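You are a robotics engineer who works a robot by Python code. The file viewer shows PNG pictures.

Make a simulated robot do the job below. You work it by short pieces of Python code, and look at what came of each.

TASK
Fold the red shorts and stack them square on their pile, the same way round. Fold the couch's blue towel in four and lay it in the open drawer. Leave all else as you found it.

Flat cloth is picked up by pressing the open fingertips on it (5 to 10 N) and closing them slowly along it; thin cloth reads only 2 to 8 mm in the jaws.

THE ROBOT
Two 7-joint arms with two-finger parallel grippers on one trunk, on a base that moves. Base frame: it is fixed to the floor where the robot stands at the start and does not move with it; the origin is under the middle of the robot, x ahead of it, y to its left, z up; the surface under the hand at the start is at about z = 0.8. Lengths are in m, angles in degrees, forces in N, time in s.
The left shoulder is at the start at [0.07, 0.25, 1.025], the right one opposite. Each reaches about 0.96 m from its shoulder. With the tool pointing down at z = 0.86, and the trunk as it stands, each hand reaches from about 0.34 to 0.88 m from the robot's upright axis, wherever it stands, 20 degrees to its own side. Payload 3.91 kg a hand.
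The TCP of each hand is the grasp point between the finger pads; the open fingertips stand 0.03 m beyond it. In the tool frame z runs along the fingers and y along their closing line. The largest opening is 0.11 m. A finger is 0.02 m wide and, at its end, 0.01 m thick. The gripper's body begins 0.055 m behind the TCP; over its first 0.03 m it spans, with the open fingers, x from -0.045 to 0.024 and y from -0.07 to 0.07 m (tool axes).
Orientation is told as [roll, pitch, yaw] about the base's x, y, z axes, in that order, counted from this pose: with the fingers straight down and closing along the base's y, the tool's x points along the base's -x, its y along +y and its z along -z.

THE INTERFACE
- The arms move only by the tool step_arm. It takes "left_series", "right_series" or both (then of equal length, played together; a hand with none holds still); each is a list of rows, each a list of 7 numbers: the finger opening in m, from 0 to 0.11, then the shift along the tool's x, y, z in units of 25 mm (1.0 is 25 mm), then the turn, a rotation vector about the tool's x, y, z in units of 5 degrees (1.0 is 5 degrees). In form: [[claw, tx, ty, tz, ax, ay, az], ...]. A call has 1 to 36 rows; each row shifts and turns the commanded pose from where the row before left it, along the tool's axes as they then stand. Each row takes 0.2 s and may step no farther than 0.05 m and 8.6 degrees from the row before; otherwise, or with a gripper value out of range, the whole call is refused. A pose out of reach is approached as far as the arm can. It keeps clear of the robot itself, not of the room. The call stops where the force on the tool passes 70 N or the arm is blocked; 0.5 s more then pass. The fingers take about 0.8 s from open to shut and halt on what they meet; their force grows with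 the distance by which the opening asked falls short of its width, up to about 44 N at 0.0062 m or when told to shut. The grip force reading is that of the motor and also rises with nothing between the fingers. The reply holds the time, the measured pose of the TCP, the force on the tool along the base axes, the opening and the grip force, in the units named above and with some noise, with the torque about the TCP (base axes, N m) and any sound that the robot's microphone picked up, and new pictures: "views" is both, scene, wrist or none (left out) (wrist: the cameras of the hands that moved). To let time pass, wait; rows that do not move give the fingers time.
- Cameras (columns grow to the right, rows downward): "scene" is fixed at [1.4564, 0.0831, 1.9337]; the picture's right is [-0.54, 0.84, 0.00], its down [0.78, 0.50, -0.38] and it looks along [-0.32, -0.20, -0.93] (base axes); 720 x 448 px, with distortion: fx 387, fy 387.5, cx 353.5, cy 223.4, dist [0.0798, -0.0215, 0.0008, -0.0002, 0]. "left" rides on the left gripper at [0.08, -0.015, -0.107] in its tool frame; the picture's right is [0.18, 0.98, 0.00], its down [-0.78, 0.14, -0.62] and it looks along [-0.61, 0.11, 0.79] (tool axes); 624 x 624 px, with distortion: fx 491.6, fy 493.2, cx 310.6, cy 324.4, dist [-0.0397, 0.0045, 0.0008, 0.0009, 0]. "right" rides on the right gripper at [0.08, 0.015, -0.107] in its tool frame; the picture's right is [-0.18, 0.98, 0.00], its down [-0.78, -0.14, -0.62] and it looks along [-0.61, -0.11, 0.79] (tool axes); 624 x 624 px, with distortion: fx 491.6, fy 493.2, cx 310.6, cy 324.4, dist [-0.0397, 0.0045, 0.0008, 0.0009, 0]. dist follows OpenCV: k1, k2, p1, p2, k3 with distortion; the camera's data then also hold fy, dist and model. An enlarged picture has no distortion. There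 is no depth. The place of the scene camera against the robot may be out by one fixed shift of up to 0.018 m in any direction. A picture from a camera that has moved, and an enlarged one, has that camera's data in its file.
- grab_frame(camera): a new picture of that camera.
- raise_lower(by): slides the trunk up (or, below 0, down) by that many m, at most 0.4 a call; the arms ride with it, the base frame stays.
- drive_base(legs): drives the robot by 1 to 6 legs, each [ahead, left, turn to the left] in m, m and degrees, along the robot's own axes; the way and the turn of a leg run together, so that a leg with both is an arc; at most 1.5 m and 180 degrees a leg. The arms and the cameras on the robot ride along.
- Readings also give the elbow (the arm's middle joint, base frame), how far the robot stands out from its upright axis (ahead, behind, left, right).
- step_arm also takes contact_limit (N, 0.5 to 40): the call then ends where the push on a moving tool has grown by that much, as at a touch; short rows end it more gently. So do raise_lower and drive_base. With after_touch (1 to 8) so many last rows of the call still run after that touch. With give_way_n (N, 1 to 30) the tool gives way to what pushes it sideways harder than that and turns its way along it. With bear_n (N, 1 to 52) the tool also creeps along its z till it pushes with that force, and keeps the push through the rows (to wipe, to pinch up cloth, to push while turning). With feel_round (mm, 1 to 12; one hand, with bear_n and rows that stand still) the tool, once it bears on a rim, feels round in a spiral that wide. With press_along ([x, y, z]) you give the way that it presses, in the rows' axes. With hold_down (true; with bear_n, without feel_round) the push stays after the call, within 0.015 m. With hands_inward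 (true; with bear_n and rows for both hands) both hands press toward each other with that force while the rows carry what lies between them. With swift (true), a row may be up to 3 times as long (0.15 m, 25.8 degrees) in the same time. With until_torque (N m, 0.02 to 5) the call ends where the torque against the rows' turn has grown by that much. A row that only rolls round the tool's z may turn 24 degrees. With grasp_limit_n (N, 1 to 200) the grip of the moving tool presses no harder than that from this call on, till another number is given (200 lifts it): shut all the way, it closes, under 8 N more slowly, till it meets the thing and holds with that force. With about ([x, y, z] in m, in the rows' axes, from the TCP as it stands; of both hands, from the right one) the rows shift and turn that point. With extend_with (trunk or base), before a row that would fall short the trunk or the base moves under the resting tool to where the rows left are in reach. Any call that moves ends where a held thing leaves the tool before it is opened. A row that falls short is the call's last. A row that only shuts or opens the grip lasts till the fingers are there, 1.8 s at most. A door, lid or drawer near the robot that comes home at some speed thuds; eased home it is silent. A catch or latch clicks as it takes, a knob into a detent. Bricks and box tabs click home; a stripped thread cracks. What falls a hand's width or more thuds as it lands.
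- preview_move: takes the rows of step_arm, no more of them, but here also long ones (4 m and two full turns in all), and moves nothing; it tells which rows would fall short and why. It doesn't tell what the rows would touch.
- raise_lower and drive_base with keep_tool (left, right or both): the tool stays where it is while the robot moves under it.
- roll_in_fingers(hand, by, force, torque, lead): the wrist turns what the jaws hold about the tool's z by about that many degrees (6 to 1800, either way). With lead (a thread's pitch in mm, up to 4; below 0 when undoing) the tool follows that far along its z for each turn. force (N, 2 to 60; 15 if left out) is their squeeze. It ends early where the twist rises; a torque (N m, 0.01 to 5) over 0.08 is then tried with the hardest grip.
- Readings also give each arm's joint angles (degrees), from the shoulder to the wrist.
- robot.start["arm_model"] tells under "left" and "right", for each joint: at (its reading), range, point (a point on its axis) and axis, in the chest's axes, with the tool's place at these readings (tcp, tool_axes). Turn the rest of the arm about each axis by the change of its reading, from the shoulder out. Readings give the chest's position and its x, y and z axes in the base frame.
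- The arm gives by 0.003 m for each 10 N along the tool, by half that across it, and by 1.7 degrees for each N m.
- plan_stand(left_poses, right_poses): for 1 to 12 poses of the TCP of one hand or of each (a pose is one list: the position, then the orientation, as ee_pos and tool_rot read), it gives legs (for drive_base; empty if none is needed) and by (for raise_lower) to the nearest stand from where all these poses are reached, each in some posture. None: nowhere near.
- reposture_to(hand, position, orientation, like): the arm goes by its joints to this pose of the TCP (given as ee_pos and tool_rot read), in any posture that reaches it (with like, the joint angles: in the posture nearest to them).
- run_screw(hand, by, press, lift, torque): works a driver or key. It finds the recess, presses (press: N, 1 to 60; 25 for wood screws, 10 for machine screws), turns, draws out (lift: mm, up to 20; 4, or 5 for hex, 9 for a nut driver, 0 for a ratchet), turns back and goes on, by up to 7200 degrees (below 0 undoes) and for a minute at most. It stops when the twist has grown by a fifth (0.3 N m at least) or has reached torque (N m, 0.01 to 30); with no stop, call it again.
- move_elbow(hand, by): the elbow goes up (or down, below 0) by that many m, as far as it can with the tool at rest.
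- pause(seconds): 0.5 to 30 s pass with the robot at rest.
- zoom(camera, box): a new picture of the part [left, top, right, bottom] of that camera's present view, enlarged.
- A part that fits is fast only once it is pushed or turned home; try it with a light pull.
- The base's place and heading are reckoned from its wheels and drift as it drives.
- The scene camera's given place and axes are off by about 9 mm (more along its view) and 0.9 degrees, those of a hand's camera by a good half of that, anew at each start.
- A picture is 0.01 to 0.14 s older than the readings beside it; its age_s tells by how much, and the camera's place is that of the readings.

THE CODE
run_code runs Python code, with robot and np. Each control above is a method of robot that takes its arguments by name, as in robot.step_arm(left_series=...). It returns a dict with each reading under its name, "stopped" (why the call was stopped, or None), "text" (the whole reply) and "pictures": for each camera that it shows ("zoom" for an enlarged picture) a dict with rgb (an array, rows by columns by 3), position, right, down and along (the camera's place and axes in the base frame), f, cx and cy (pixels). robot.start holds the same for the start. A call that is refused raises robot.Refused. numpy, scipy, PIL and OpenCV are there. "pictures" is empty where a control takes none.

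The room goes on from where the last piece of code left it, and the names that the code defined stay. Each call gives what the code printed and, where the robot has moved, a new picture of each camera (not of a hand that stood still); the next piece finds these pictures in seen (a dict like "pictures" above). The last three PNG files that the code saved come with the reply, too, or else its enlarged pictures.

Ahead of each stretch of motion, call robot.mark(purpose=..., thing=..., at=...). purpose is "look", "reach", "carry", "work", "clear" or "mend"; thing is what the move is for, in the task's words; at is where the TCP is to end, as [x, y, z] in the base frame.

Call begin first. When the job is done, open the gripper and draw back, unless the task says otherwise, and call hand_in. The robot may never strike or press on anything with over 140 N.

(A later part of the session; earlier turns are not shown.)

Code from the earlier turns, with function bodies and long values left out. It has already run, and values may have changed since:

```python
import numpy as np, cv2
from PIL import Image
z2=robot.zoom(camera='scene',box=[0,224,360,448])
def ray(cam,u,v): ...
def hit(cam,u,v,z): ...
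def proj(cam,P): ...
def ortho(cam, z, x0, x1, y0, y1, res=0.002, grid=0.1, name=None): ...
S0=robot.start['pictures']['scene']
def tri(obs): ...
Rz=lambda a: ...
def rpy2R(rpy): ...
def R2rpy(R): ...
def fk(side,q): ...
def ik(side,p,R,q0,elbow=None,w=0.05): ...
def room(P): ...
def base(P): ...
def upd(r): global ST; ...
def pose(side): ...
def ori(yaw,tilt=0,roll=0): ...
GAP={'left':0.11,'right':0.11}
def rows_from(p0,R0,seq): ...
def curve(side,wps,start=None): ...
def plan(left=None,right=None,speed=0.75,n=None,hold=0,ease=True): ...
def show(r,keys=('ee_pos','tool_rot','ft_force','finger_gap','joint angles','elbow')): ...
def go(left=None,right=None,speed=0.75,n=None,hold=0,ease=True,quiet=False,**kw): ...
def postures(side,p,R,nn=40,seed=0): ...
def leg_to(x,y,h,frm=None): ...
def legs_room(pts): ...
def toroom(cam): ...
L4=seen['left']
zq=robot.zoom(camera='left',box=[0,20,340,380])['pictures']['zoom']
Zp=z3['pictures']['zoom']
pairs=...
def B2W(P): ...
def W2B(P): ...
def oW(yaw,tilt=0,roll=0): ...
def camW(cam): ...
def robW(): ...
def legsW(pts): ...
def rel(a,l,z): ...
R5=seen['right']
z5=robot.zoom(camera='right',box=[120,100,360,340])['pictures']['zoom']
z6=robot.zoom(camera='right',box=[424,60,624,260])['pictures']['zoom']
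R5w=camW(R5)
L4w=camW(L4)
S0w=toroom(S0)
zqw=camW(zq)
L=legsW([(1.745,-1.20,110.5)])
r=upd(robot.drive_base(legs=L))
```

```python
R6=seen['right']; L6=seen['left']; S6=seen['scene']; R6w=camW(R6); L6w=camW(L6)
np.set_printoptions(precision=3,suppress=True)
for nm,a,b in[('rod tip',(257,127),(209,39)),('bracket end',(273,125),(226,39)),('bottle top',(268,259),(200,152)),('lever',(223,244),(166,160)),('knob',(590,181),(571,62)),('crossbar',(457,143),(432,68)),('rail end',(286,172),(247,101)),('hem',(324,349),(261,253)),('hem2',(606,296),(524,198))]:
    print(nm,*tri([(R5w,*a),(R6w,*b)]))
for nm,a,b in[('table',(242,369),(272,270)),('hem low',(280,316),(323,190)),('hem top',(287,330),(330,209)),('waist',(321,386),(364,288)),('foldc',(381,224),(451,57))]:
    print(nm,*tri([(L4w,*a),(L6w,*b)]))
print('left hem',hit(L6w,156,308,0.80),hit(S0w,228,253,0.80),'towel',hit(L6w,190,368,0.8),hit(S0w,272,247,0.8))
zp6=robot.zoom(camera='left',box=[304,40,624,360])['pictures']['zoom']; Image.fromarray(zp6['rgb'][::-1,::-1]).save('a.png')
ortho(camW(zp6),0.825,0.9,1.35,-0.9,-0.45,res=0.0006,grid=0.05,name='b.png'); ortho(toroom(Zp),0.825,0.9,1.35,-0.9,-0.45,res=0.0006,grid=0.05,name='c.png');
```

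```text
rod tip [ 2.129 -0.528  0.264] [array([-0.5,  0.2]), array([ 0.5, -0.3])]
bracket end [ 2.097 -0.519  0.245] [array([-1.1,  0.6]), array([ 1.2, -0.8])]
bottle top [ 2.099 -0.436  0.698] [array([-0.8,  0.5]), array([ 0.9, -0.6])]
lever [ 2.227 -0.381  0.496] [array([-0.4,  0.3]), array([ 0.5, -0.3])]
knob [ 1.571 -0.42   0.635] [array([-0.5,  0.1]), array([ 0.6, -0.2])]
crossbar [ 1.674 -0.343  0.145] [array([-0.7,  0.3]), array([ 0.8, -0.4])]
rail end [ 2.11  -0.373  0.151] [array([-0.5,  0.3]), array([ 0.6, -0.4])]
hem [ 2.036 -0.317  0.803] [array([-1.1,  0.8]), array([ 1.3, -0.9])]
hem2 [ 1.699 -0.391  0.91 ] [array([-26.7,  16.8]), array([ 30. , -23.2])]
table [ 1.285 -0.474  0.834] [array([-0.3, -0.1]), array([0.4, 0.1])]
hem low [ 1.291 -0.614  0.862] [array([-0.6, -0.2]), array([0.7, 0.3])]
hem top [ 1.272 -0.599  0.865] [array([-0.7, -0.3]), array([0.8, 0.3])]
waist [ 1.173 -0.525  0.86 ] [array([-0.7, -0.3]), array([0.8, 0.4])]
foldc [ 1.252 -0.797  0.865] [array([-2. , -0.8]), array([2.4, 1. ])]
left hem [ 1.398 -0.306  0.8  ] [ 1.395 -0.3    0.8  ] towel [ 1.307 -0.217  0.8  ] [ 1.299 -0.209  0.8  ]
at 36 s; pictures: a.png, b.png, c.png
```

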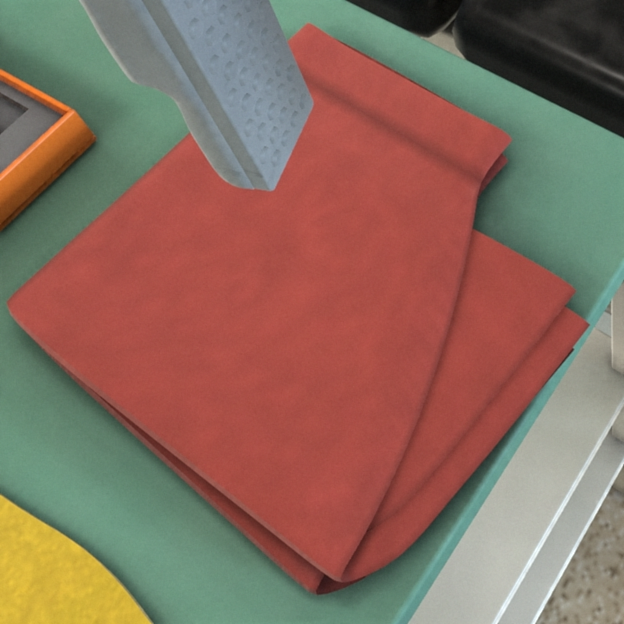

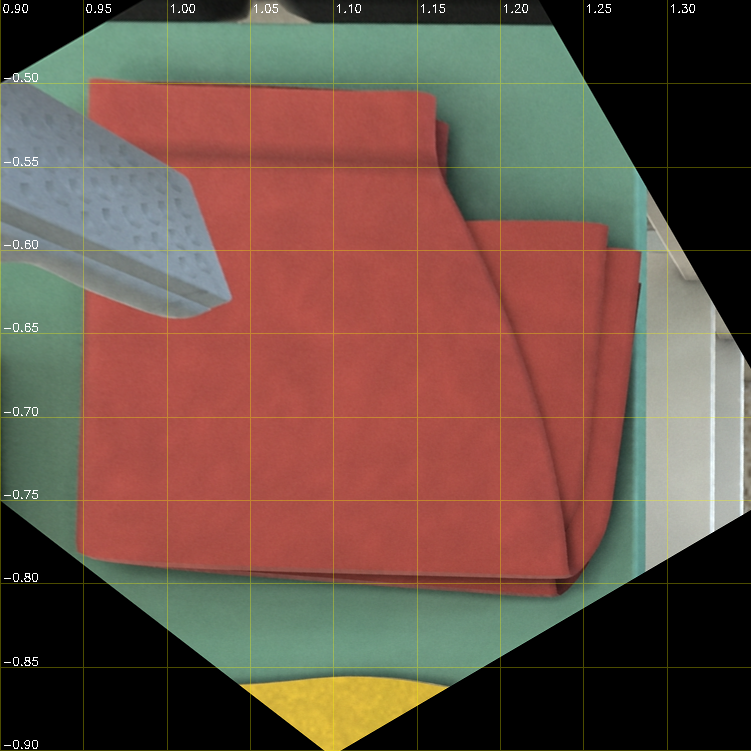

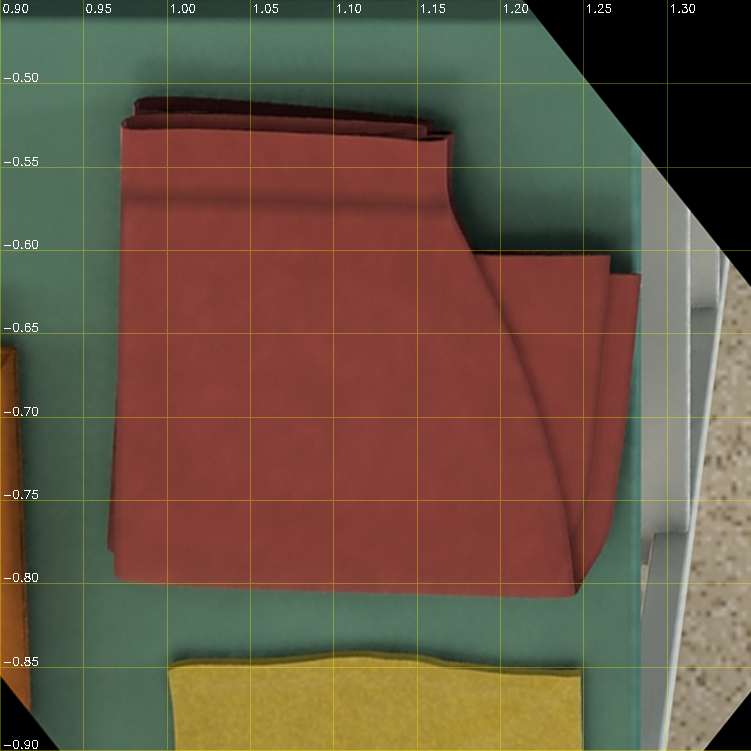

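```python
def segd(a,b,c,d):
    t=np.linspace(0,1,21)[:,None]; A=a+(b-a)*t; C=c+(d-c)*t
    return np.linalg.norm(A[:,None]-C[None],axis=2).min()
def armpts(side,stand,zc,P,Rw,sw=0):
    u,v,h=stand; sg=1 if side=='left' else -1
    Sh=np.array([u,v,zc])+Rz(h)@[0.068,0.25*sg,0]; Wr=np.array(P)-0.19*Rw[:,2]
    d=Wr-Sh; D=np.linalg.norm(d); n=d/D; l1,l2=0.4,0.371
    a=(l1*l1-l2*l2+D*D)/(2*D); r=np.sqrt(max(l1*l1-a*a,0))
    o=np.cross([0,0,1],n)*sg; o/=np.linalg.norm(o); up=np.cross(n,o)*sg
    E=Sh+a*n+r*(o*np.cos(np.radians(sw))+up*np.sin(np.radians(sw)))
    j6=np.degrees(np.arccos((Wr-E)@Rw[:,2]/np.linalg.norm(Wr-E)))
    return Sh,E,Wr,np.array(P),D,j6
def clear(A,B):
    rad=[0.06,0.05,0.065]; m=9
    for i in range(3):
        for j in range(3): m=min(m,segd(A[i],A[i+1],B[j],B[j+1])-rad[i]-rad[j])
    return m
uc=1.707
for h in(58,64,70,76):
  for zc in(1.10,1.17,1.24,1.30):
    out=[]
    for ph in(0,30,60,90,135,180):
        c,s=-np.cos(np.radians(ph)),np.sin(np.radians(ph))
        A=armpts('left',(1.62,-0.70,h),zc,[uc+0.15*c,0.125,0.835+0.12*s],ori(90,25))
        B=armpts('right',(1.62,-0.70,h),zc,[uc+0.27*c,-0.27,0.835+0.21*s],ori(90,0))
        out.append((round(clear(A,B),3),round(A[4],2),round(B[5])))
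    print(h,zc,[tuple(float(x) for x in o) for o in out])
```

```text
58 1.1 [(-0.005, 0.57, 84.0), (0.009, 0.57, 92.0), (0.077, 0.59, 98.0), (0.169, 0.61, 100.0), (0.196, 0.67, 95.0), (0.207, 0.7, 85.0)]
58 1.17 [(0.018, 0.59, 79.0), (0.008, 0.58, 87.0), (0.077, 0.59, 93.0), (0.168, 0.62, 95.0), (0.196, 0.67, 90.0), (0.207, 0.71, 80.0)]
58 1.24 [(0.045, 0.61, 74.0), (0.018, 0.6, 82.0), (0.075, 0.6, 88.0), (0.166, 0.62, 90.0), (0.196, 0.68, 85.0), (0.207, 0.73, 74.0)]
58 1.3 [(0.067, 0.64, 69.0), (0.033, 0.62, 77.0), (0.076, 0.62, 83.0), (0.163, 0.64, 85.0), (0.196, 0.7, 81.0), (0.207, 0.75, 70.0)]
64 1.1 [(0.004, 0.6, 85.0), (0.021, 0.59, 92.0), (0.089, 0.61, 98.0), (0.162, 0.64, 100.0), (0.196, 0.69, 95.0), (0.207, 0.72, 85.0)]
64 1.17 [(0.023, 0.61, 79.0), (0.019, 0.6, 87.0), (0.088, 0.61, 93.0), (0.162, 0.64, 95.0), (0.196, 0.7, 90.0), (0.207, 0.74, 80.0)]
64 1.24 [(0.047, 0.63, 74.0), (0.025, 0.62, 82.0), (0.085, 0.62, 88.0), (0.159, 0.65, 90.0), (0.196, 0.71, 85.0), (0.203, 0.76, 75.0)]
64 1.3 [(0.065, 0.66, 69.0), (0.037, 0.64, 77.0), (0.084, 0.64, 83.0), (0.155, 0.66, 85.0), (0.193, 0.72, 81.0), (0.175, 0.78, 70.0)]
70 1.1 [(0.01, 0.62, 85.0), (0.028, 0.62, 92.0), (0.095, 0.64, 98.0), (0.152, 0.67, 100.0), (0.193, 0.72, 95.0), (0.204, 0.75, 85.0)]
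70 1.17 [(0.026, 0.63, 79.0), (0.026, 0.63, 87.0), (0.094, 0.64, 93.0), (0.152, 0.67, 95.0), (0.192, 0.72, 90.0), (0.194, 0.76, 80.0)]
70 1.24 [(0.045, 0.66, 74.0), (0.029, 0.64, 82.0), (0.09, 0.65, 88.0), (0.149, 0.68, 90.0), (0.187, 0.73, 85.0), (0.173, 0.78, 75.0)]
70 1.3 [(0.058, 0.68, 69.0), (0.037, 0.66, 78.0), (0.086, 0.66, 83.0), (0.144, 0.69, 85.0), (0.178, 0.75, 81.0), (0.174, 0.8, 70.0)]
76 1.1 [(0.012, 0.65, 85.0), (0.032, 0.65, 92.0), (0.096, 0.66, 98.0), (0.139, 0.69, 99.0), (0.178, 0.75, 95.0), (0.17, 0.78, 85.0)]
76 1.17 [(0.024, 0.66, 79.0), (0.028, 0.65, 87.0), (0.095, 0.67, 93.0), (0.139, 0.69, 94.0), (0.175, 0.75, 90.0), (0.171, 0.79, 80.0)]
76 1.24 [(0.039, 0.68, 74.0), (0.028, 0.67, 82.0), (0.089, 0.67, 88.0), (0.135, 0.7, 90.0), (0.164, 0.76, 85.0), (0.172, 0.81, 75.0)]
76 1.3 [(0.044, 0.7, 69.0), (0.031, 0.69, 78.0), (0.082, 0.69, 83.0), (0.128, 0.71, 86.0), (0.132, 0.78, 81.0), (0.174, 0.83, 70.0)]
at 36 s; pictures: none, as the robot has not moved
```

```python
L=legsW([(1.70,-0.90,70),(1.62,-0.70,63.5)]); print(L)
r=upd(robot.drive_base(legs=L)); print(r['stopped'],robW())
if not r['stopped']:
    r=upd(robot.raise_lower(by=-0.12)); show(r)
```

```text
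[[0.31106403084486123, 0.05286199772833739, -39.599999999999994], [0.15226037055370603, 0.15253385175511552, -6.5]]
None [ 1.629 -0.698 63.6  ]
t 41.9 stopped: None
  left {'ee_pos': [1.7506, -0.3198, 1.1721], 'tool_rot': [0.2, 0.3, 55.8], 'ft_force': [0.0, 0.2, 0.1], 'finger_gap': 0.11, 'joint angles': [105.8, 41.6, -90.1, 101.4, 103.7, -97.9, 61.0], 'elbow': [1.381, -0.3102, 1.31]}
  right {'ee_pos': [2.2106, -0.6504, 1.1607], 'tool_rot': [-0.1, 0.0, 32.5], 'ft_force': [-0.1, 0.1, -0.3], 'finger_gap': 0.11, 'joint angles': [90.9, 61.2, -71.8, 101.9, -85.8, 108.4, -115.7], 'elbow': [2.2293, -1.0041, 1.2351]}
   trunk travel left (down, up): [-0.66, 0.28] | robot x, y, heading: [1.5877, -0.8984, 55.6] | stands out: [0.62, 0.29, 0.57, 0.67] | chest position: [1.5872, -0.895, 1.2251]
at 42 s; pictures: scene, right, left
```

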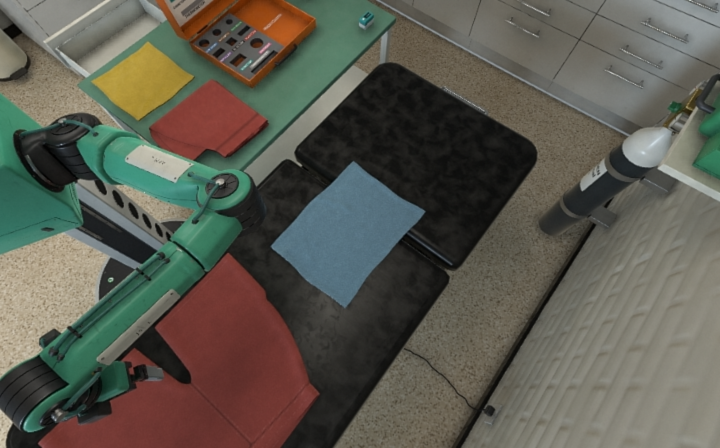

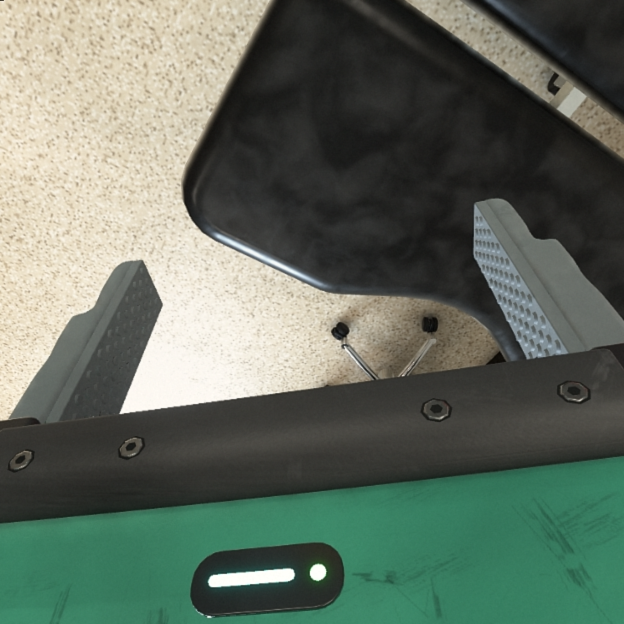

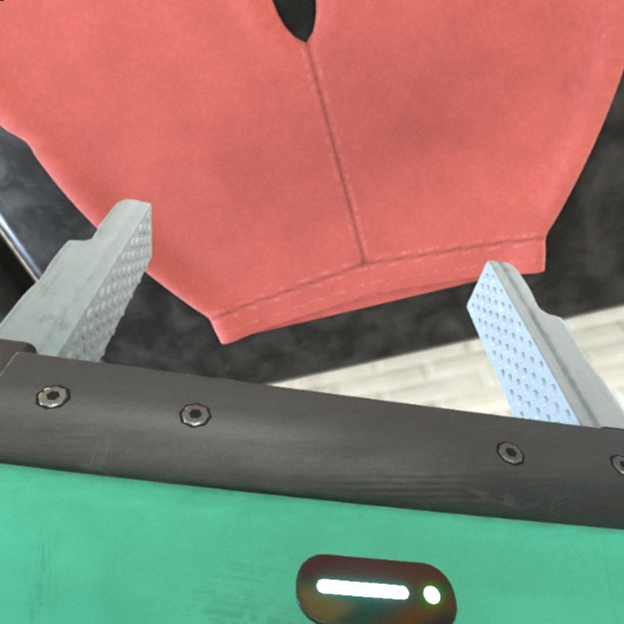

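```python
L7=seen['left']; L7w=camW(L7); R7=seen['right']
zw=robot.zoom(camera='left',box=[190,0,624,434])['pictures']['zoom']
for nm,p in dict(wl=(545,271),wr=(223,344),crotch=(306,42),seam=(365,264),bandl=(545,237),bandr=(210,317),notchr=(28,142)).items(): print(nm,hit(L7w,*p,0.803))
Zs=toroom(z2['pictures']['zoom'])
for nm,p in dict(wl=(632,346),crotch=(373,319),seam=(497,441),bandl=(611,323),heml=(444,59),hemli=(301,208),hemri=(262,248),hemr=(85,428),notch=(522,153)).items(): print('scene',nm,hit(Zs,*p,0.803))
ortho(L7w,0.803,1.35,2.1,-0.35,0.3,res=0.001,grid=0.05,name='a.png'); ortho(Zs,0.803,1.35,2.1,-0.35,0.3,res=0.001,grid=0.05,name='b.png');
```

```text
wl [1.508 0.177 0.803]
wr [1.903 0.176 0.803]
crotch [ 1.708 -0.119  0.803]
seam [1.705 0.111 0.803]
bandl [1.509 0.131 0.803]
bandr [1.902 0.132 0.803]
notchr [ 1.99  -0.114  0.803]
scene wl [1.519 0.173 0.803]
scene crotch [ 1.706 -0.115  0.803]
scene seam [1.707 0.111 0.803]
scene bandl [1.515 0.133 0.803]
scene heml [ 1.394 -0.299  0.803]
scene hemli [ 1.67  -0.299  0.803]
scene hemri [ 1.739 -0.3    0.803]
scene hemr [ 2.019 -0.304  0.803]
scene notch [ 1.424 -0.112  0.803]
at 42 s; pictures: a.png, b.png
```

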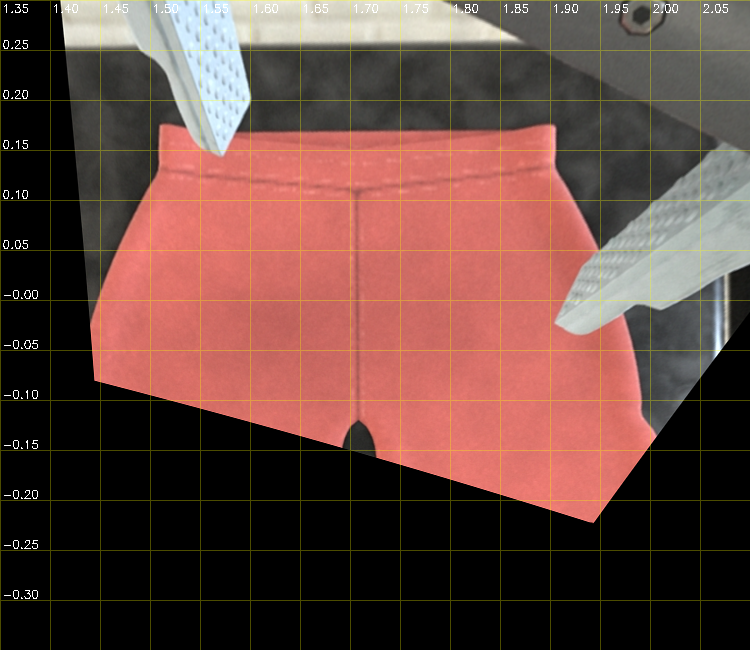

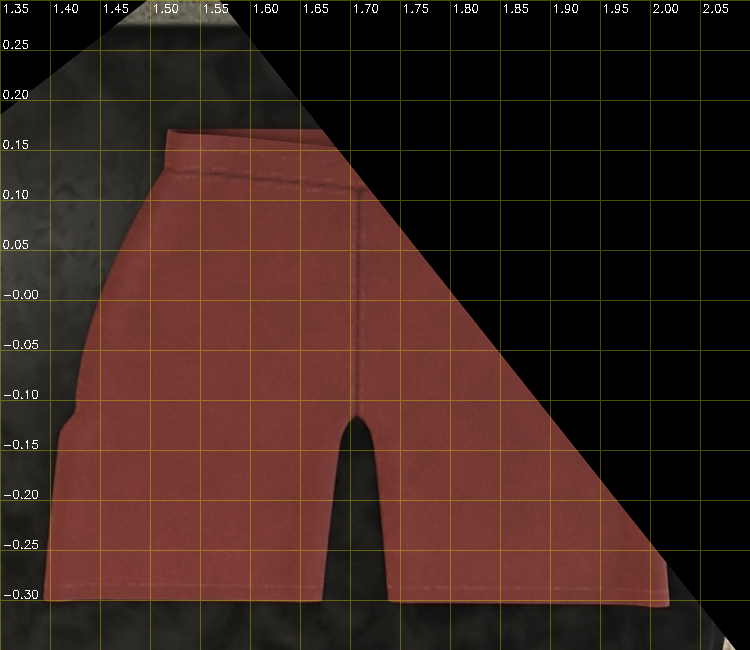

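```python
def T(tip,yaw,tilt=0,roll=0,g=None):
    R=oW(yaw,tilt,roll); return (W2B(tip)-0.03*R[:,2],R,g)
def tipW(side):
    p,R=pose(side); return B2W(p+0.03*R[:,2])
def fl(p): return [float(round(v,3)) for v in p]
def preview(left=None,right=None,per=2):
    out={}
    for s,w in(('left',left),('right',right)):
        if w is None: continue
        p0,R0=pose(s); out[s+'_series']=rows_from(p0,R0,[(a,b,GAP[s] if g is None else g) for a,b,g in w])
    return robot.preview_move(**out)['text']
Lw=[T([1.62,0.06,1.02],78,15,g=0.085),T([1.549,0.142,0.875],90,25,g=0.06)]
Rw=[T([1.80,-0.28,0.93],72,0,g=0.085),T([1.435,-0.268,0.865],90,0,g=0.06)]
print(robot.preview_move(**plan(Lw,Rw))['text'], len(plan(Lw,Rw)['left_series']))
Lf=[T([1.549,0.142,0.80],90,25),T([1.577,0.142,0.80],90,25),T([1.64,0.142,0.87],90,25),T([1.706,0.142,0.90],90,25),T([1.78,0.142,0.87],90,25),T([1.84,0.142,0.81],90,25)]
Rf=[T([1.435,-0.268,0.80],90),T([1.463,-0.268,0.80],90),T([1.57,-0.268,0.93],90),T([1.706,-0.268,0.99],90),T([1.85,-0.268,0.93],90),T([1.955,-0.268,0.81],90)]
print(preview(Lw+Lf,Rw+Rf))
```

```text
right hand would fall short: row 22, 23, 24, 25 (row 22: joint 2 at its end (1 is at the shoulder); short by 0.009 m and 0.0 degrees; no clear posture reaches the last pose from here; it does with the base 0.0 m ahead and 0.1 to the left; it does with the tool turned by [4.0, 30.0, 0.0] degrees about the base axes; with extend_with the robot looks for a place from which the rows are in reach) 25
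right hand would fall short: row 2, 3, 4, 5 (row 2: the arm would meet the robot's body; short by 0.085 m and 4.0 degrees; another posture of the arm reaches the last pose; with extend_with the robot looks for a place from which the rows are in reach)
at 42 s; pictures: scene
```

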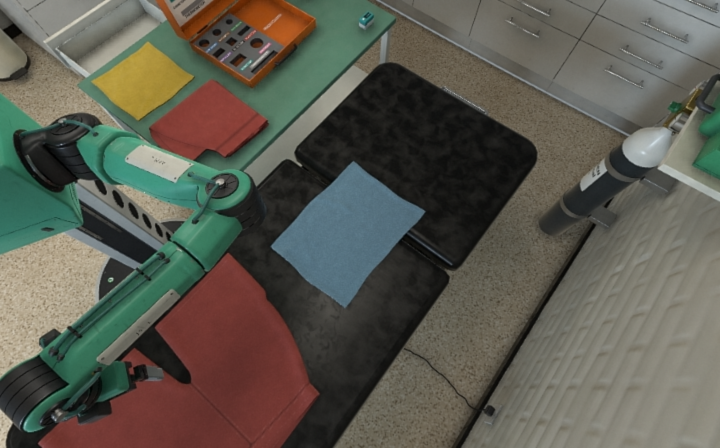

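```python
for psi,t in[(125,35),(130,33),(135,30),(135,35),(140,30),(145,30),(145,35)]:
    Rw=[T([1.80,-0.27,0.93],80,15,g=0.085),T([1.436,-0.258,0.86],psi,t,g=0.06)]
    pl=plan(Lw,Rw); a=np.array(pl['right_series'])
    print(psi,t,len(a),robot.preview_move(**pl)['text'][:170])
    Lw2=Lw+[T([1.549,0.142,0.80],90,25)]; Rw2=Rw+[T([1.436,-0.258,0.80],psi,t)]
    pl=plan(Lw2,Rw2,speed=0.9); print('    down',len(pl['right_series']),robot.preview_move(**pl)['text'][:170])
```

```text
125 35 25 right hand would fall short: row 25 (row 25: the arm would meet the robot's body; short by 0.003 m and 0.0 degrees; the last pose is in reach with the trunk moved by -0.0
    down 26 right hand would fall short: row 23, 25, 26 (row 23: the arm would meet the robot's body; short by 0.014 m and 5.0 degrees; the last pose is in reach with the trunk moved
130 33 25 every row is in reach
    down 26 right hand would fall short: row 25, 26 (row 25: the arm would meet the robot's body; short by 0.005 m and 0.0 degrees; the last pose is in reach with the trunk moved by 
135 30 25 every row is in reach
    down 26 right hand would fall short: row 25 (row 25: the arm would meet the robot's body; short by 0.026 m and 0.0 degrees; the last pose is in reach with the trunk moved by -0.0
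135 35 25 every row is in reach
    down 26 every row is in reach
140 30 25 every row is in reach
    down 26 every row is in reach
145 30 25 every row is in reach
    down 25 every row is in reach
145 35 25 every row is in reach
    down 25 every row is in reach
at 42 s; pictures: scene
```

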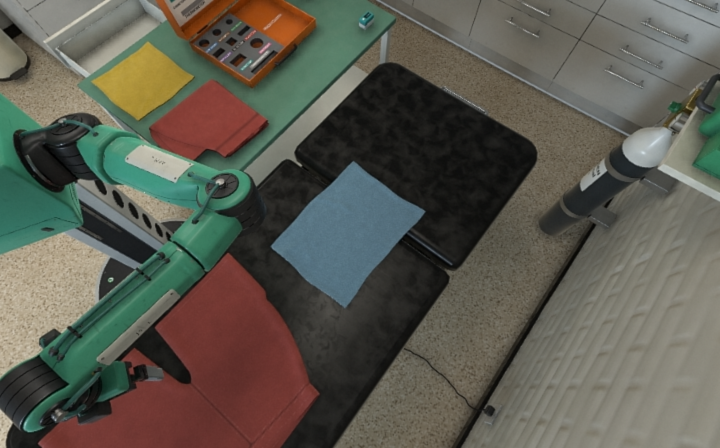

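```python
Lw=[T([1.62,0.06,1.02],78,15,g=0.08),T([1.545,0.140,0.85],90,25,g=0.052)]
Rw=[T([1.80,-0.27,0.93],82,15,g=0.08),T([1.430,-0.260,0.85],140,33,g=0.052)]
t=robot.preview_move(**plan(Lw,Rw))['text']; print(t)
t2=robot.preview_move(**plan(Lw+[T([1.545,0.14,0.80],90,25)],Rw+[T([1.425,-0.26,0.80],140,33)],speed=0.9))['text']; print(t2)
if t.startswith('every') and t2.startswith('every'):
    robot.mark(purpose='reach',thing='red shorts (left waist corner and hem corner)',at=fl(Rw[-1][0]))
    r=go(Lw,Rw,hold=2); print(tipW('left'),tipW('right'))
```

```text
every row is in reach
every row is in reach
t 48.1 stopped: None
  left {'ee_pos': [1.6186, -0.0691, 0.8783], 'tool_rot': [-0.1, -24.8, 81.9], 'ft_force': [0.3, -0.2, 0.6], 'finger_gap': 0.0533, 'joint angles': [81.0, 53.9, -102.1, 83.1, 62.3, -58.2, 67.6], 'elbow': [1.3009, -0.319, 1.1811]}
  right {'ee_pos': [1.4633, -0.4488, 0.8736], 'tool_rot': [0.0, -32.8, 131.7], 'ft_force': [0.1, 0.5, 0.4], 'finger_gap': 0.0519, 'joint angles': [67.8, -20.7, -104.5, 89.9, -134.0, 59.2, -134.4], 'elbow': [1.89, -0.6142, 1.081]}
   left joints allow a turn about the tool's z of: [250.0, -110.0] | right joints allow a turn about the tool's z of: [60.0, -40.0] | trunk travel left (down, up): [-0.66, 0.28] | robot x, y, heading: [1.5877, -0.8984, 55.6] | stands out: [0.74, 0.29, 0.64, 0.32] | chest position: [1.5834, -0.8935, 1.2239]
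[1.544 0.14  0.851] [ 1.431 -0.26   0.848]
at 48 s; pictures: scene, right, left
```

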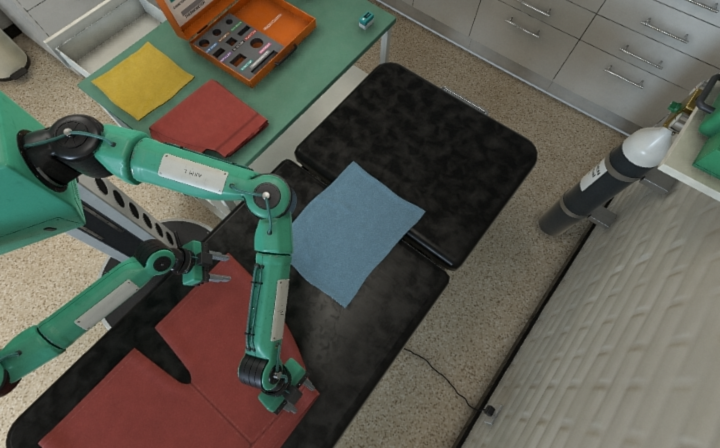

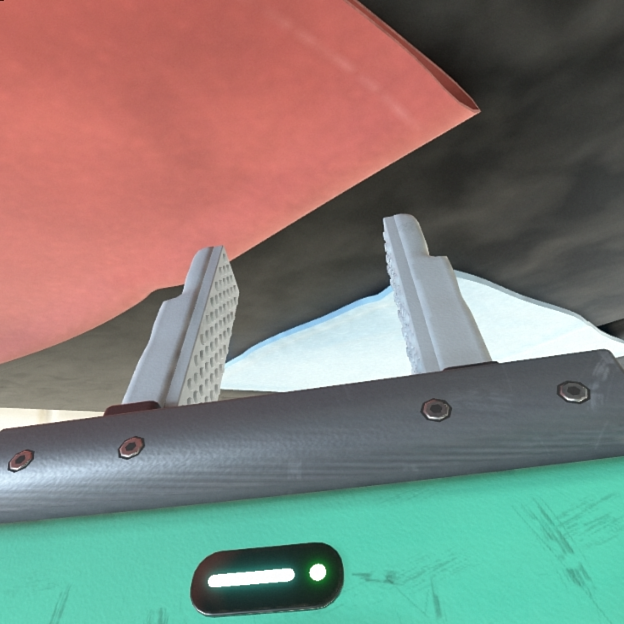

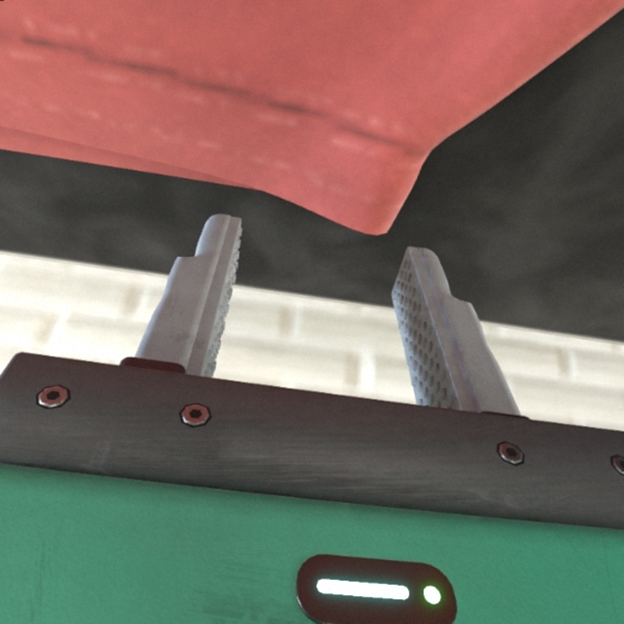

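```python
L8w=camW(seen['left']); R8w=camW(seen['right'])
print('waist corner',*tri([(L7w,545,271),(L8w,386,234)]))
print('band',*tri([(L7w,545,237),(L8w,428,153)]))
print('hem corner',*tri([(L6w,156,308),(R8w,480,111)]),*tri([(Zs,444,59),(R8w,480,111)]))
for z in(0.795,0.80,0.805,0.81): print(z,hit(R8w,480,111,z),hit(R8w,352,0,z),hit(R8w,232,258,z),'|',hit(L8w,428,153,z),hit(L8w,0,149,z),hit(L8w,250,188,z))
def overlay(cam,pts,name,scale=1):
    im=np.ascontiguousarray(cam['rgb']).copy()
    for p in proj(cam,pts): cv2.circle(im,(int(round(p[0])),int(round(p[1]))),2,(255,255,0),-1)
    Image.fromarray(im[::-1,::-1]).save(name)
def tippts(tip,yaw,tilt,g):
    R=ori(yaw,tilt); return [np.array(tip)+R@[x,s*(g/2+d),0] for x in(-0.01,0.01) for s in(-1,1) for d in(0,0.01)]
overlay(L8w,tippts([1.545,0.140,0.808],90,25,0.052)+tippts(tipW('left'),90,25,0.0533),'a.png')
overlay(R8w,tippts([1.430,-0.260,0.808],140,33,0.052)+tippts(tipW('right'),140,33,0.052),'b.png')
```

```text
waist corner [1.51  0.171 0.81 ] [array([ 0.7, -0. ]), array([-1.4, -0.8])]
band [1.506 0.134 0.8  ] [array([ 1.2, -0.1]), array([-3. , -1.4])]
hem corner [ 1.398 -0.312  0.808] [array([-0.1,  0.7]), array([ 1.3, -3.3])] [ 1.392 -0.304  0.8  ] [array([-0.6, -2.8]), array([-12.7,  -1.3])]
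0.795 [ 1.382 -0.305  0.795] [ 1.45  -0.306  0.795] [ 1.397 -0.163  0.795] | [1.503 0.138 0.795] [1.675 0.176 0.795] [1.57  0.175 0.795]
0.8 [ 1.388 -0.307  0.8  ] [ 1.453 -0.308  0.8  ] [ 1.402 -0.171  0.8  ] | [1.505 0.134 0.8  ] [1.671 0.17  0.8  ] [1.569 0.169 0.8  ]
0.805 [ 1.394 -0.309  0.805] [ 1.457 -0.311  0.805] [ 1.408 -0.179  0.805] | [1.507 0.13  0.805] [1.667 0.164 0.805] [1.569 0.163 0.805]
0.81 [ 1.4   -0.312  0.81 ] [ 1.46  -0.313  0.81 ] [ 1.413 -0.187  0.81 ] | [1.509 0.125 0.81 ] [1.663 0.159 0.81 ] [1.569 0.158 0.81 ]
at 48 s; pictures: a.png, b.png
```

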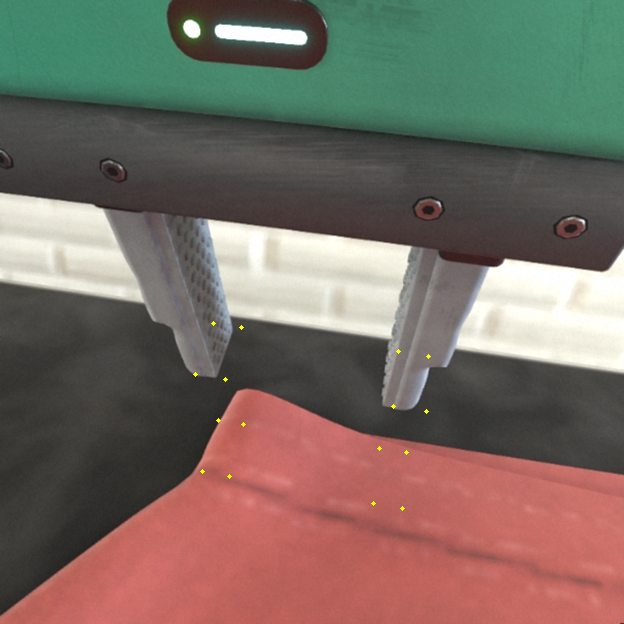

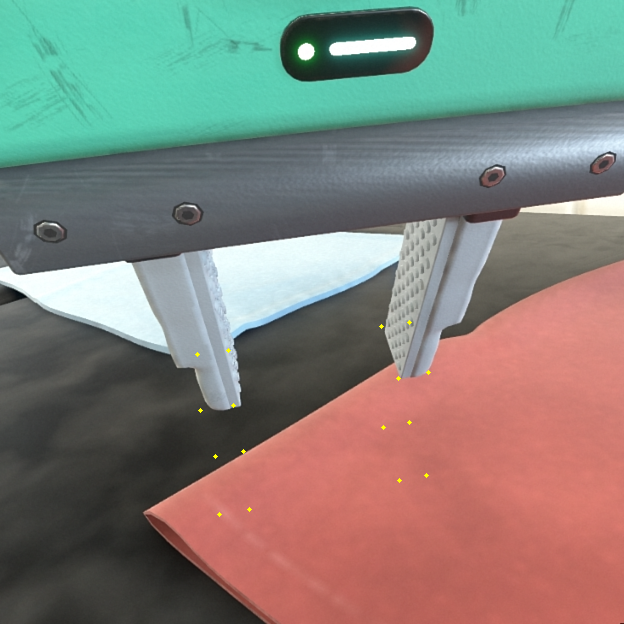

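```python
Lw=[T([1.544,0.141,0.800],90,25)]; Rw=[T([1.423,-0.268,0.800],140,33)]
t=robot.preview_move(**plan(Lw,Rw))['text']; print(t)
if t.startswith('every'):
    robot.mark(purpose='reach',thing='red shorts (left waist corner and hem corner)',at=fl(Rw[-1][0]))
    r=go(Lw,Rw,n=6,ease=False,contact_limit=3); print(tipW('left'),tipW('right'))
    still=[[0.052,0,0,0,0,0,0]]*5
    r=upd(robot.step_arm(left_series=still,right_series=still,bear_n=7)); show(r); print(tipW('left'),tipW('right'))
```

```text
every row is in reach
t 50.6 stopped: stopped in row 6 (right hand): the force on the tool changed by as much as was asked; the commanded pose now lies on the row's line, as far along as the tool got
  left {'ee_pos': [1.618, -0.0679, 0.837], 'tool_rot': [-0.2, -25.3, 82.4], 'ft_force': [0.3, 0.3, 0.5], 'finger_gap': 0.0504, 'joint angles': [77.9, 52.0, -103.6, 80.0, 60.0, -54.0, 70.0], 'elbow': [1.3121, -0.3182, 1.1641]}
  right {'ee_pos': [1.4557, -0.4544, 0.8346], 'tool_rot': [0.0, -32.8, 132.2], 'ft_force': [0.5, 0.4, 1.7], 'finger_gap': 0.0519, 'joint angles': [64.7, -21.5, -108.3, 86.8, -136.7, 56.0, -133.9], 'elbow': [1.879, -0.6201, 1.062]}
   left joints allow a turn about the tool's z of: [250.0, -110.0] | right joints allow a turn about the tool's z of: [50.0, -10.0] | trunk travel left (down, up): [-0.659, 0.281] | robot x, y, heading: [1.5877, -0.8984, 55.6] | stands out: [0.74, 0.29, 0.63, 0.32] | chest position: [1.5834, -0.8936, 1.2236] | stopped in row 6 (right hand): the force on the tool changed by as much as was asked; the commanded pose now lies on the row's line, as far along as the tool got
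[1.544 0.141 0.81 ] [ 1.424 -0.266  0.809]
t 51.9 stopped: None
  left {'ee_pos': [1.6191, -0.0666, 0.8346], 'tool_rot': [-0.3, -25.4, 82.4], 'ft_force': [-1.7, -2.0, 7.5], 'finger_gap': 0.0504, 'joint angles': [77.4, 51.6, -103.5, 79.0, 60.2, -53.6, 69.5], 'elbow': [1.3141, -0.317, 1.1621]}
  right {'ee_pos': [1.4548, -0.4537, 0.8341], 'tool_rot': [0.1, -32.9, 132.2], 'ft_force': [1.4, -0.1, 7.2], 'finger_gap': 0.0519, 'joint angles': [64.6, -21.7, -108.4, 86.2, -136.6, 55.7, -134.1], 'elbow': [1.8779, -0.62, 1.0619]}
   left joints allow a turn about the tool's z of: [250.0, -110.0] | right joints allow a turn about the tool's z of: [40.0, 0.0] | trunk travel left (down, up): [-0.659, 0.281] | robot x, y, heading: [1.5877, -0.8984, 55.6] | stands out: [0.74, 0.29, 0.63, 0.32] | chest position: [1.5834, -0.8953, 1.2238]
[1.545 0.143 0.808] [ 1.423 -0.266  0.809]
at 52 s; pictures: scene, right, left
```

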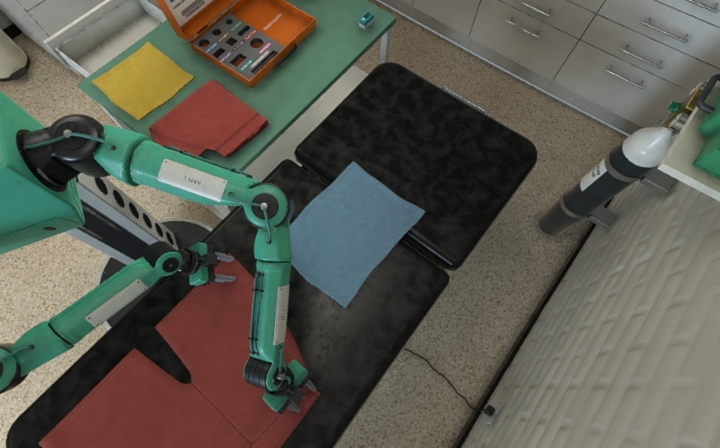

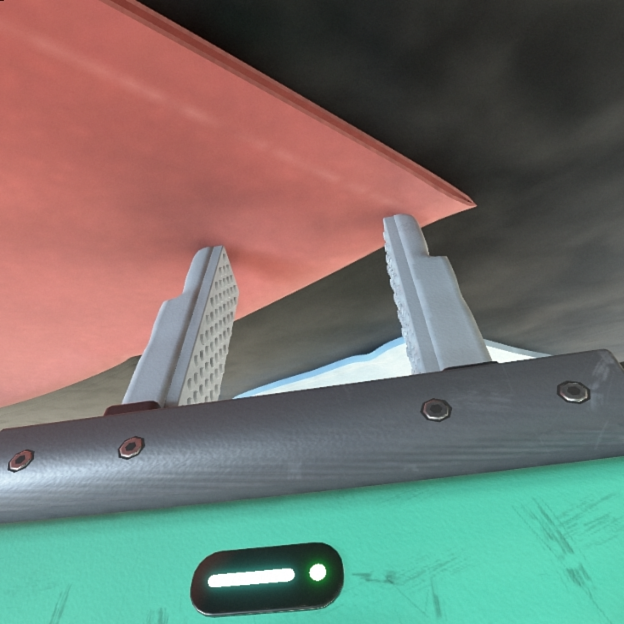

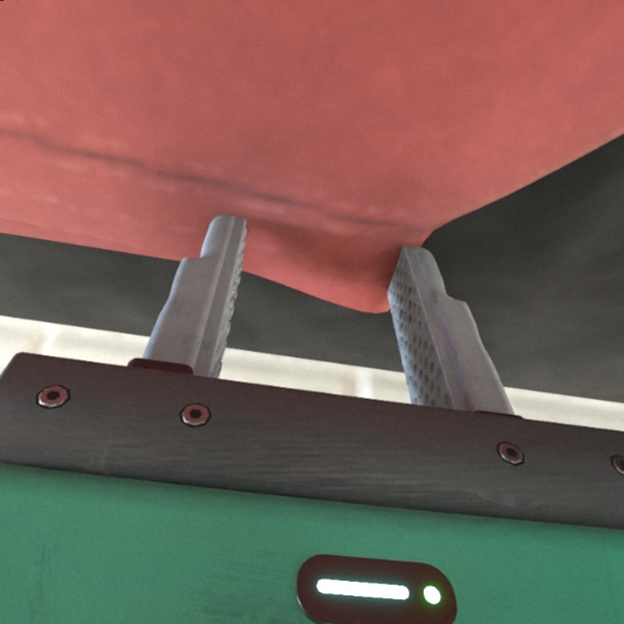

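```python
def pinch_rows(g0,shift,n=9,tail=2):
    gs=np.linspace(g0,0,n+1)[1:]
    return [[float(g),0,shift/n/0.025,0,0,0,0] for g in gs]+[[0,0,0,0,0,0,0]]*tail
robot.mark(purpose='work',thing='red shorts (pinch up the left side)',at=fl(W2B([1.45,-0.24,0.834])))
r=upd(robot.step_arm(left_series=pinch_rows(0.051,-0.023),right_series=pinch_rows(0.051,-0.023),bear_n=7)); GAP['left']=GAP['right']=0
show(r,('ee_pos','ft_force','finger_gap','finger_force')); print(tipW('left'),tipW('right'))
```

```text
t 54.2 stopped: None
  left {'ee_pos': [1.6414, -0.0689, 0.8349], 'ft_force': [-1.8, -1.1, 6.7], 'finger_gap': 0.0053, 'finger_force': 44.3}
  right {'ee_pos': [1.4699, -0.439, 0.8338], 'ft_force': [-1.5, -0.5, 9.6], 'finger_gap': 0.0041, 'finger_force': 6.3}
   left joints allow a turn about the tool's z of: [250.0, -110.0] | right joints allow a turn about the tool's z of: [70.0, -40.0] | trunk travel left (down, up): [-0.659, 0.281] | robot x, y, heading: [1.5877, -0.8984, 55.6] | stands out: [0.74, 0.29, 0.62, 0.32] | chest position: [1.583, -0.8953, 1.2237]
[1.567 0.144 0.808] [ 1.436 -0.249  0.809]
at 54 s; pictures: scene, right, left
```

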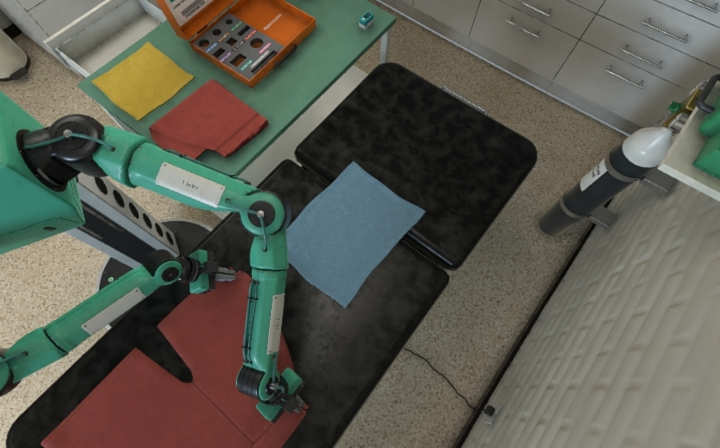

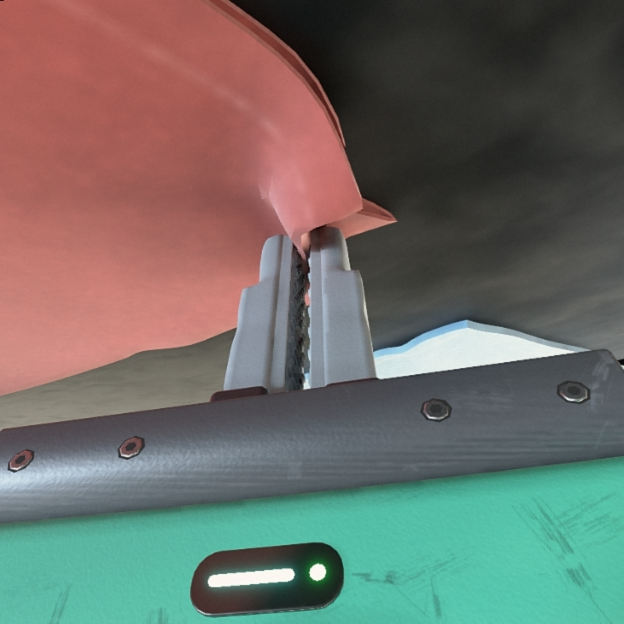

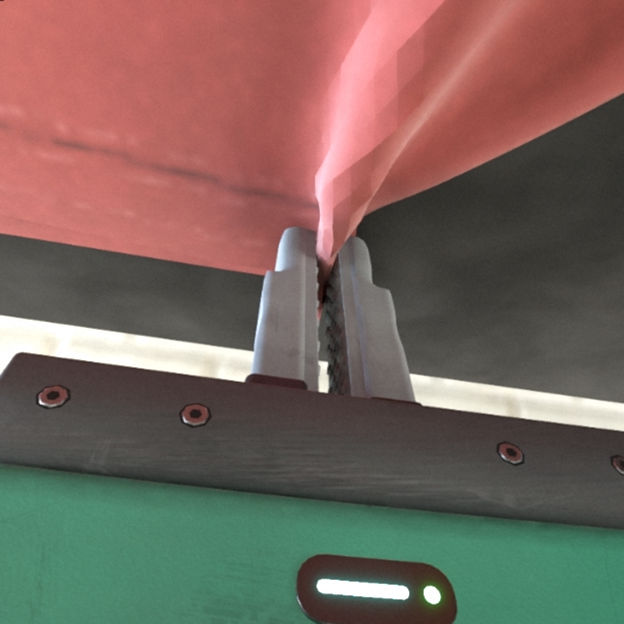

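```python
robot.mark(purpose='work',thing='red shorts (fold leg on leg)',at=fl(W2B([1.97,-0.25,0.84])))
r=upd(robot.pause(seconds=0.5)); show(r,('finger_gap','finger_force','ft_force'))
Lw=[T([1.592,0.144,0.845],90,25)]; Rw=[T([1.485,-0.249,0.865],132,33)]
t=robot.preview_move(**plan(Lw,Rw))['text']; print(t)
if t.startswith('every') and r['right_finger_force']>20:
    r=go(Lw,Rw,n=6,quiet=True); show(r,('finger_gap','finger_force','ft_force')); print(tipW('left'),tipW('right'))
```

```text
t 54.8 stopped: None
  left {'finger_gap': 0.0053, 'finger_force': 43.7, 'ft_force': [-1.7, -1.2, 7.0]}
  right {'finger_gap': 0.0041, 'finger_force': 6.9, 'ft_force': [-1.8, -0.2, 9.4]}
   trunk travel left (down, up): [-0.659, 0.281] | robot x, y, heading: [1.5877, -0.8984, 55.6] | stands out: [0.74, 0.29, 0.62, 0.32] | chest position: [1.583, -0.8953, 1.2237]
every row is in reach
at 55 s; pictures: scene
```

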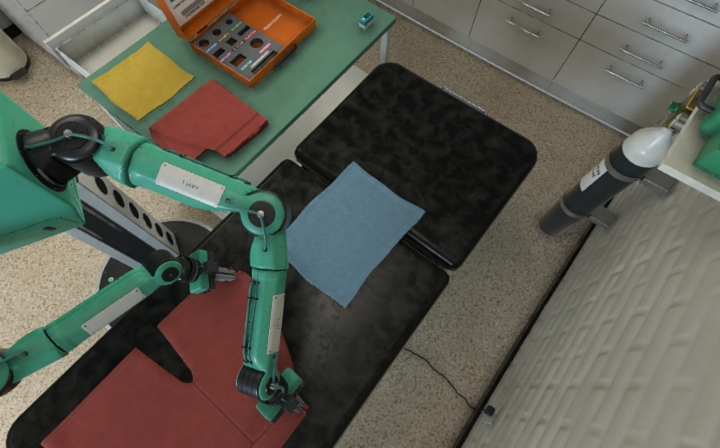

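```python
still=[[0,0,0,0,0,0,0]]*2
r=upd(robot.step_arm(right_series=still)); show(r,('finger_gap','finger_force','ft_force')); print(tipW('left'),tipW('right'))
zz=robot.zoom(camera='right',box=[220,130,420,330])['pictures']['zoom']; Image.fromarray(zz['rgb'][::-1,::-1]).save('a.png')
```

```text
t 55.2 stopped: None
  left {'finger_gap': 0.0053, 'finger_force': 44.0, 'ft_force': [-1.6, -1.0, 7.2]}
  right {'finger_gap': 0.0041, 'finger_force': 6.0, 'ft_force': [-1.5, -0.3, 9.4]}
   right joints allow a turn about the tool's z of: [70.0, -40.0] | trunk travel left (down, up): [-0.659, 0.281] | robot x, y, heading: [1.5877, -0.8984, 55.6] | stands out: [0.74, 0.29, 0.62, 0.32] | chest position: [1.583, -0.8953, 1.2237]
[1.567 0.144 0.808] [ 1.436 -0.249  0.809]
at 55 s; pictures: scene, a.png
```

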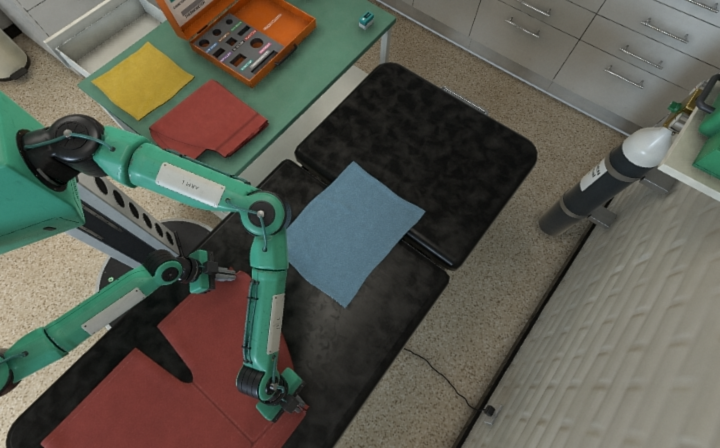

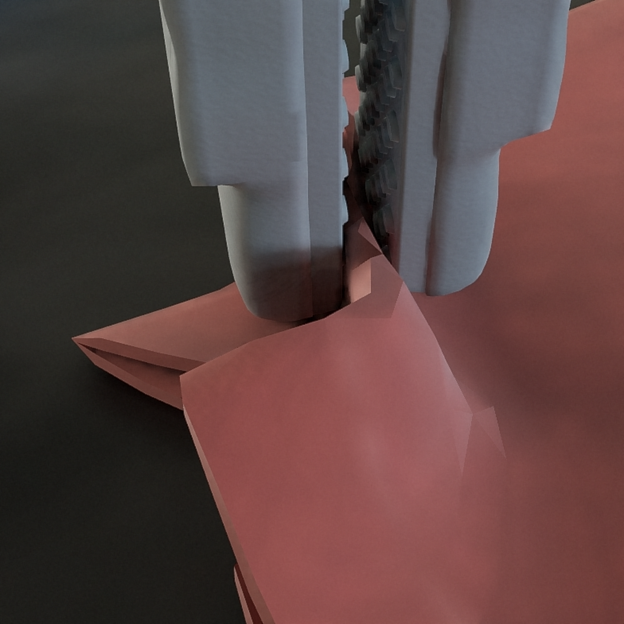

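```python
Lw=[T([1.600,0.144,0.855],90,25)]; Rw=[T([1.500,-0.249,0.880],128,33)]
r=go(Lw,Rw,n=6,quiet=True); show(r,('finger_gap','finger_force','ft_force')); print(tipW('left'),tipW('right'))
```

```text
t 56.9 stopped: None
  left {'finger_gap': 0.0052, 'finger_force': 44.5, 'ft_force': [-0.4, -1.0, -0.3]}
  right {'finger_gap': 0.0039, 'finger_force': 5.2, 'ft_force': [0.1, 0.8, -0.3]}
   left joints allow a turn about the tool's z of: [250.0, -110.0] | right joints allow a turn about the tool's z of: [110.0, -70.0] | trunk travel left (down, up): [-0.659, 0.281] | robot x, y, heading: [1.5877, -0.8984, 55.6] | stands out: [0.76, 0.29, 0.61, 0.32] | chest position: [1.5838, -0.8932, 1.2237]
[1.6   0.143 0.851] [ 1.5   -0.247  0.877]
at 57 s; pictures: scene, right, left
```

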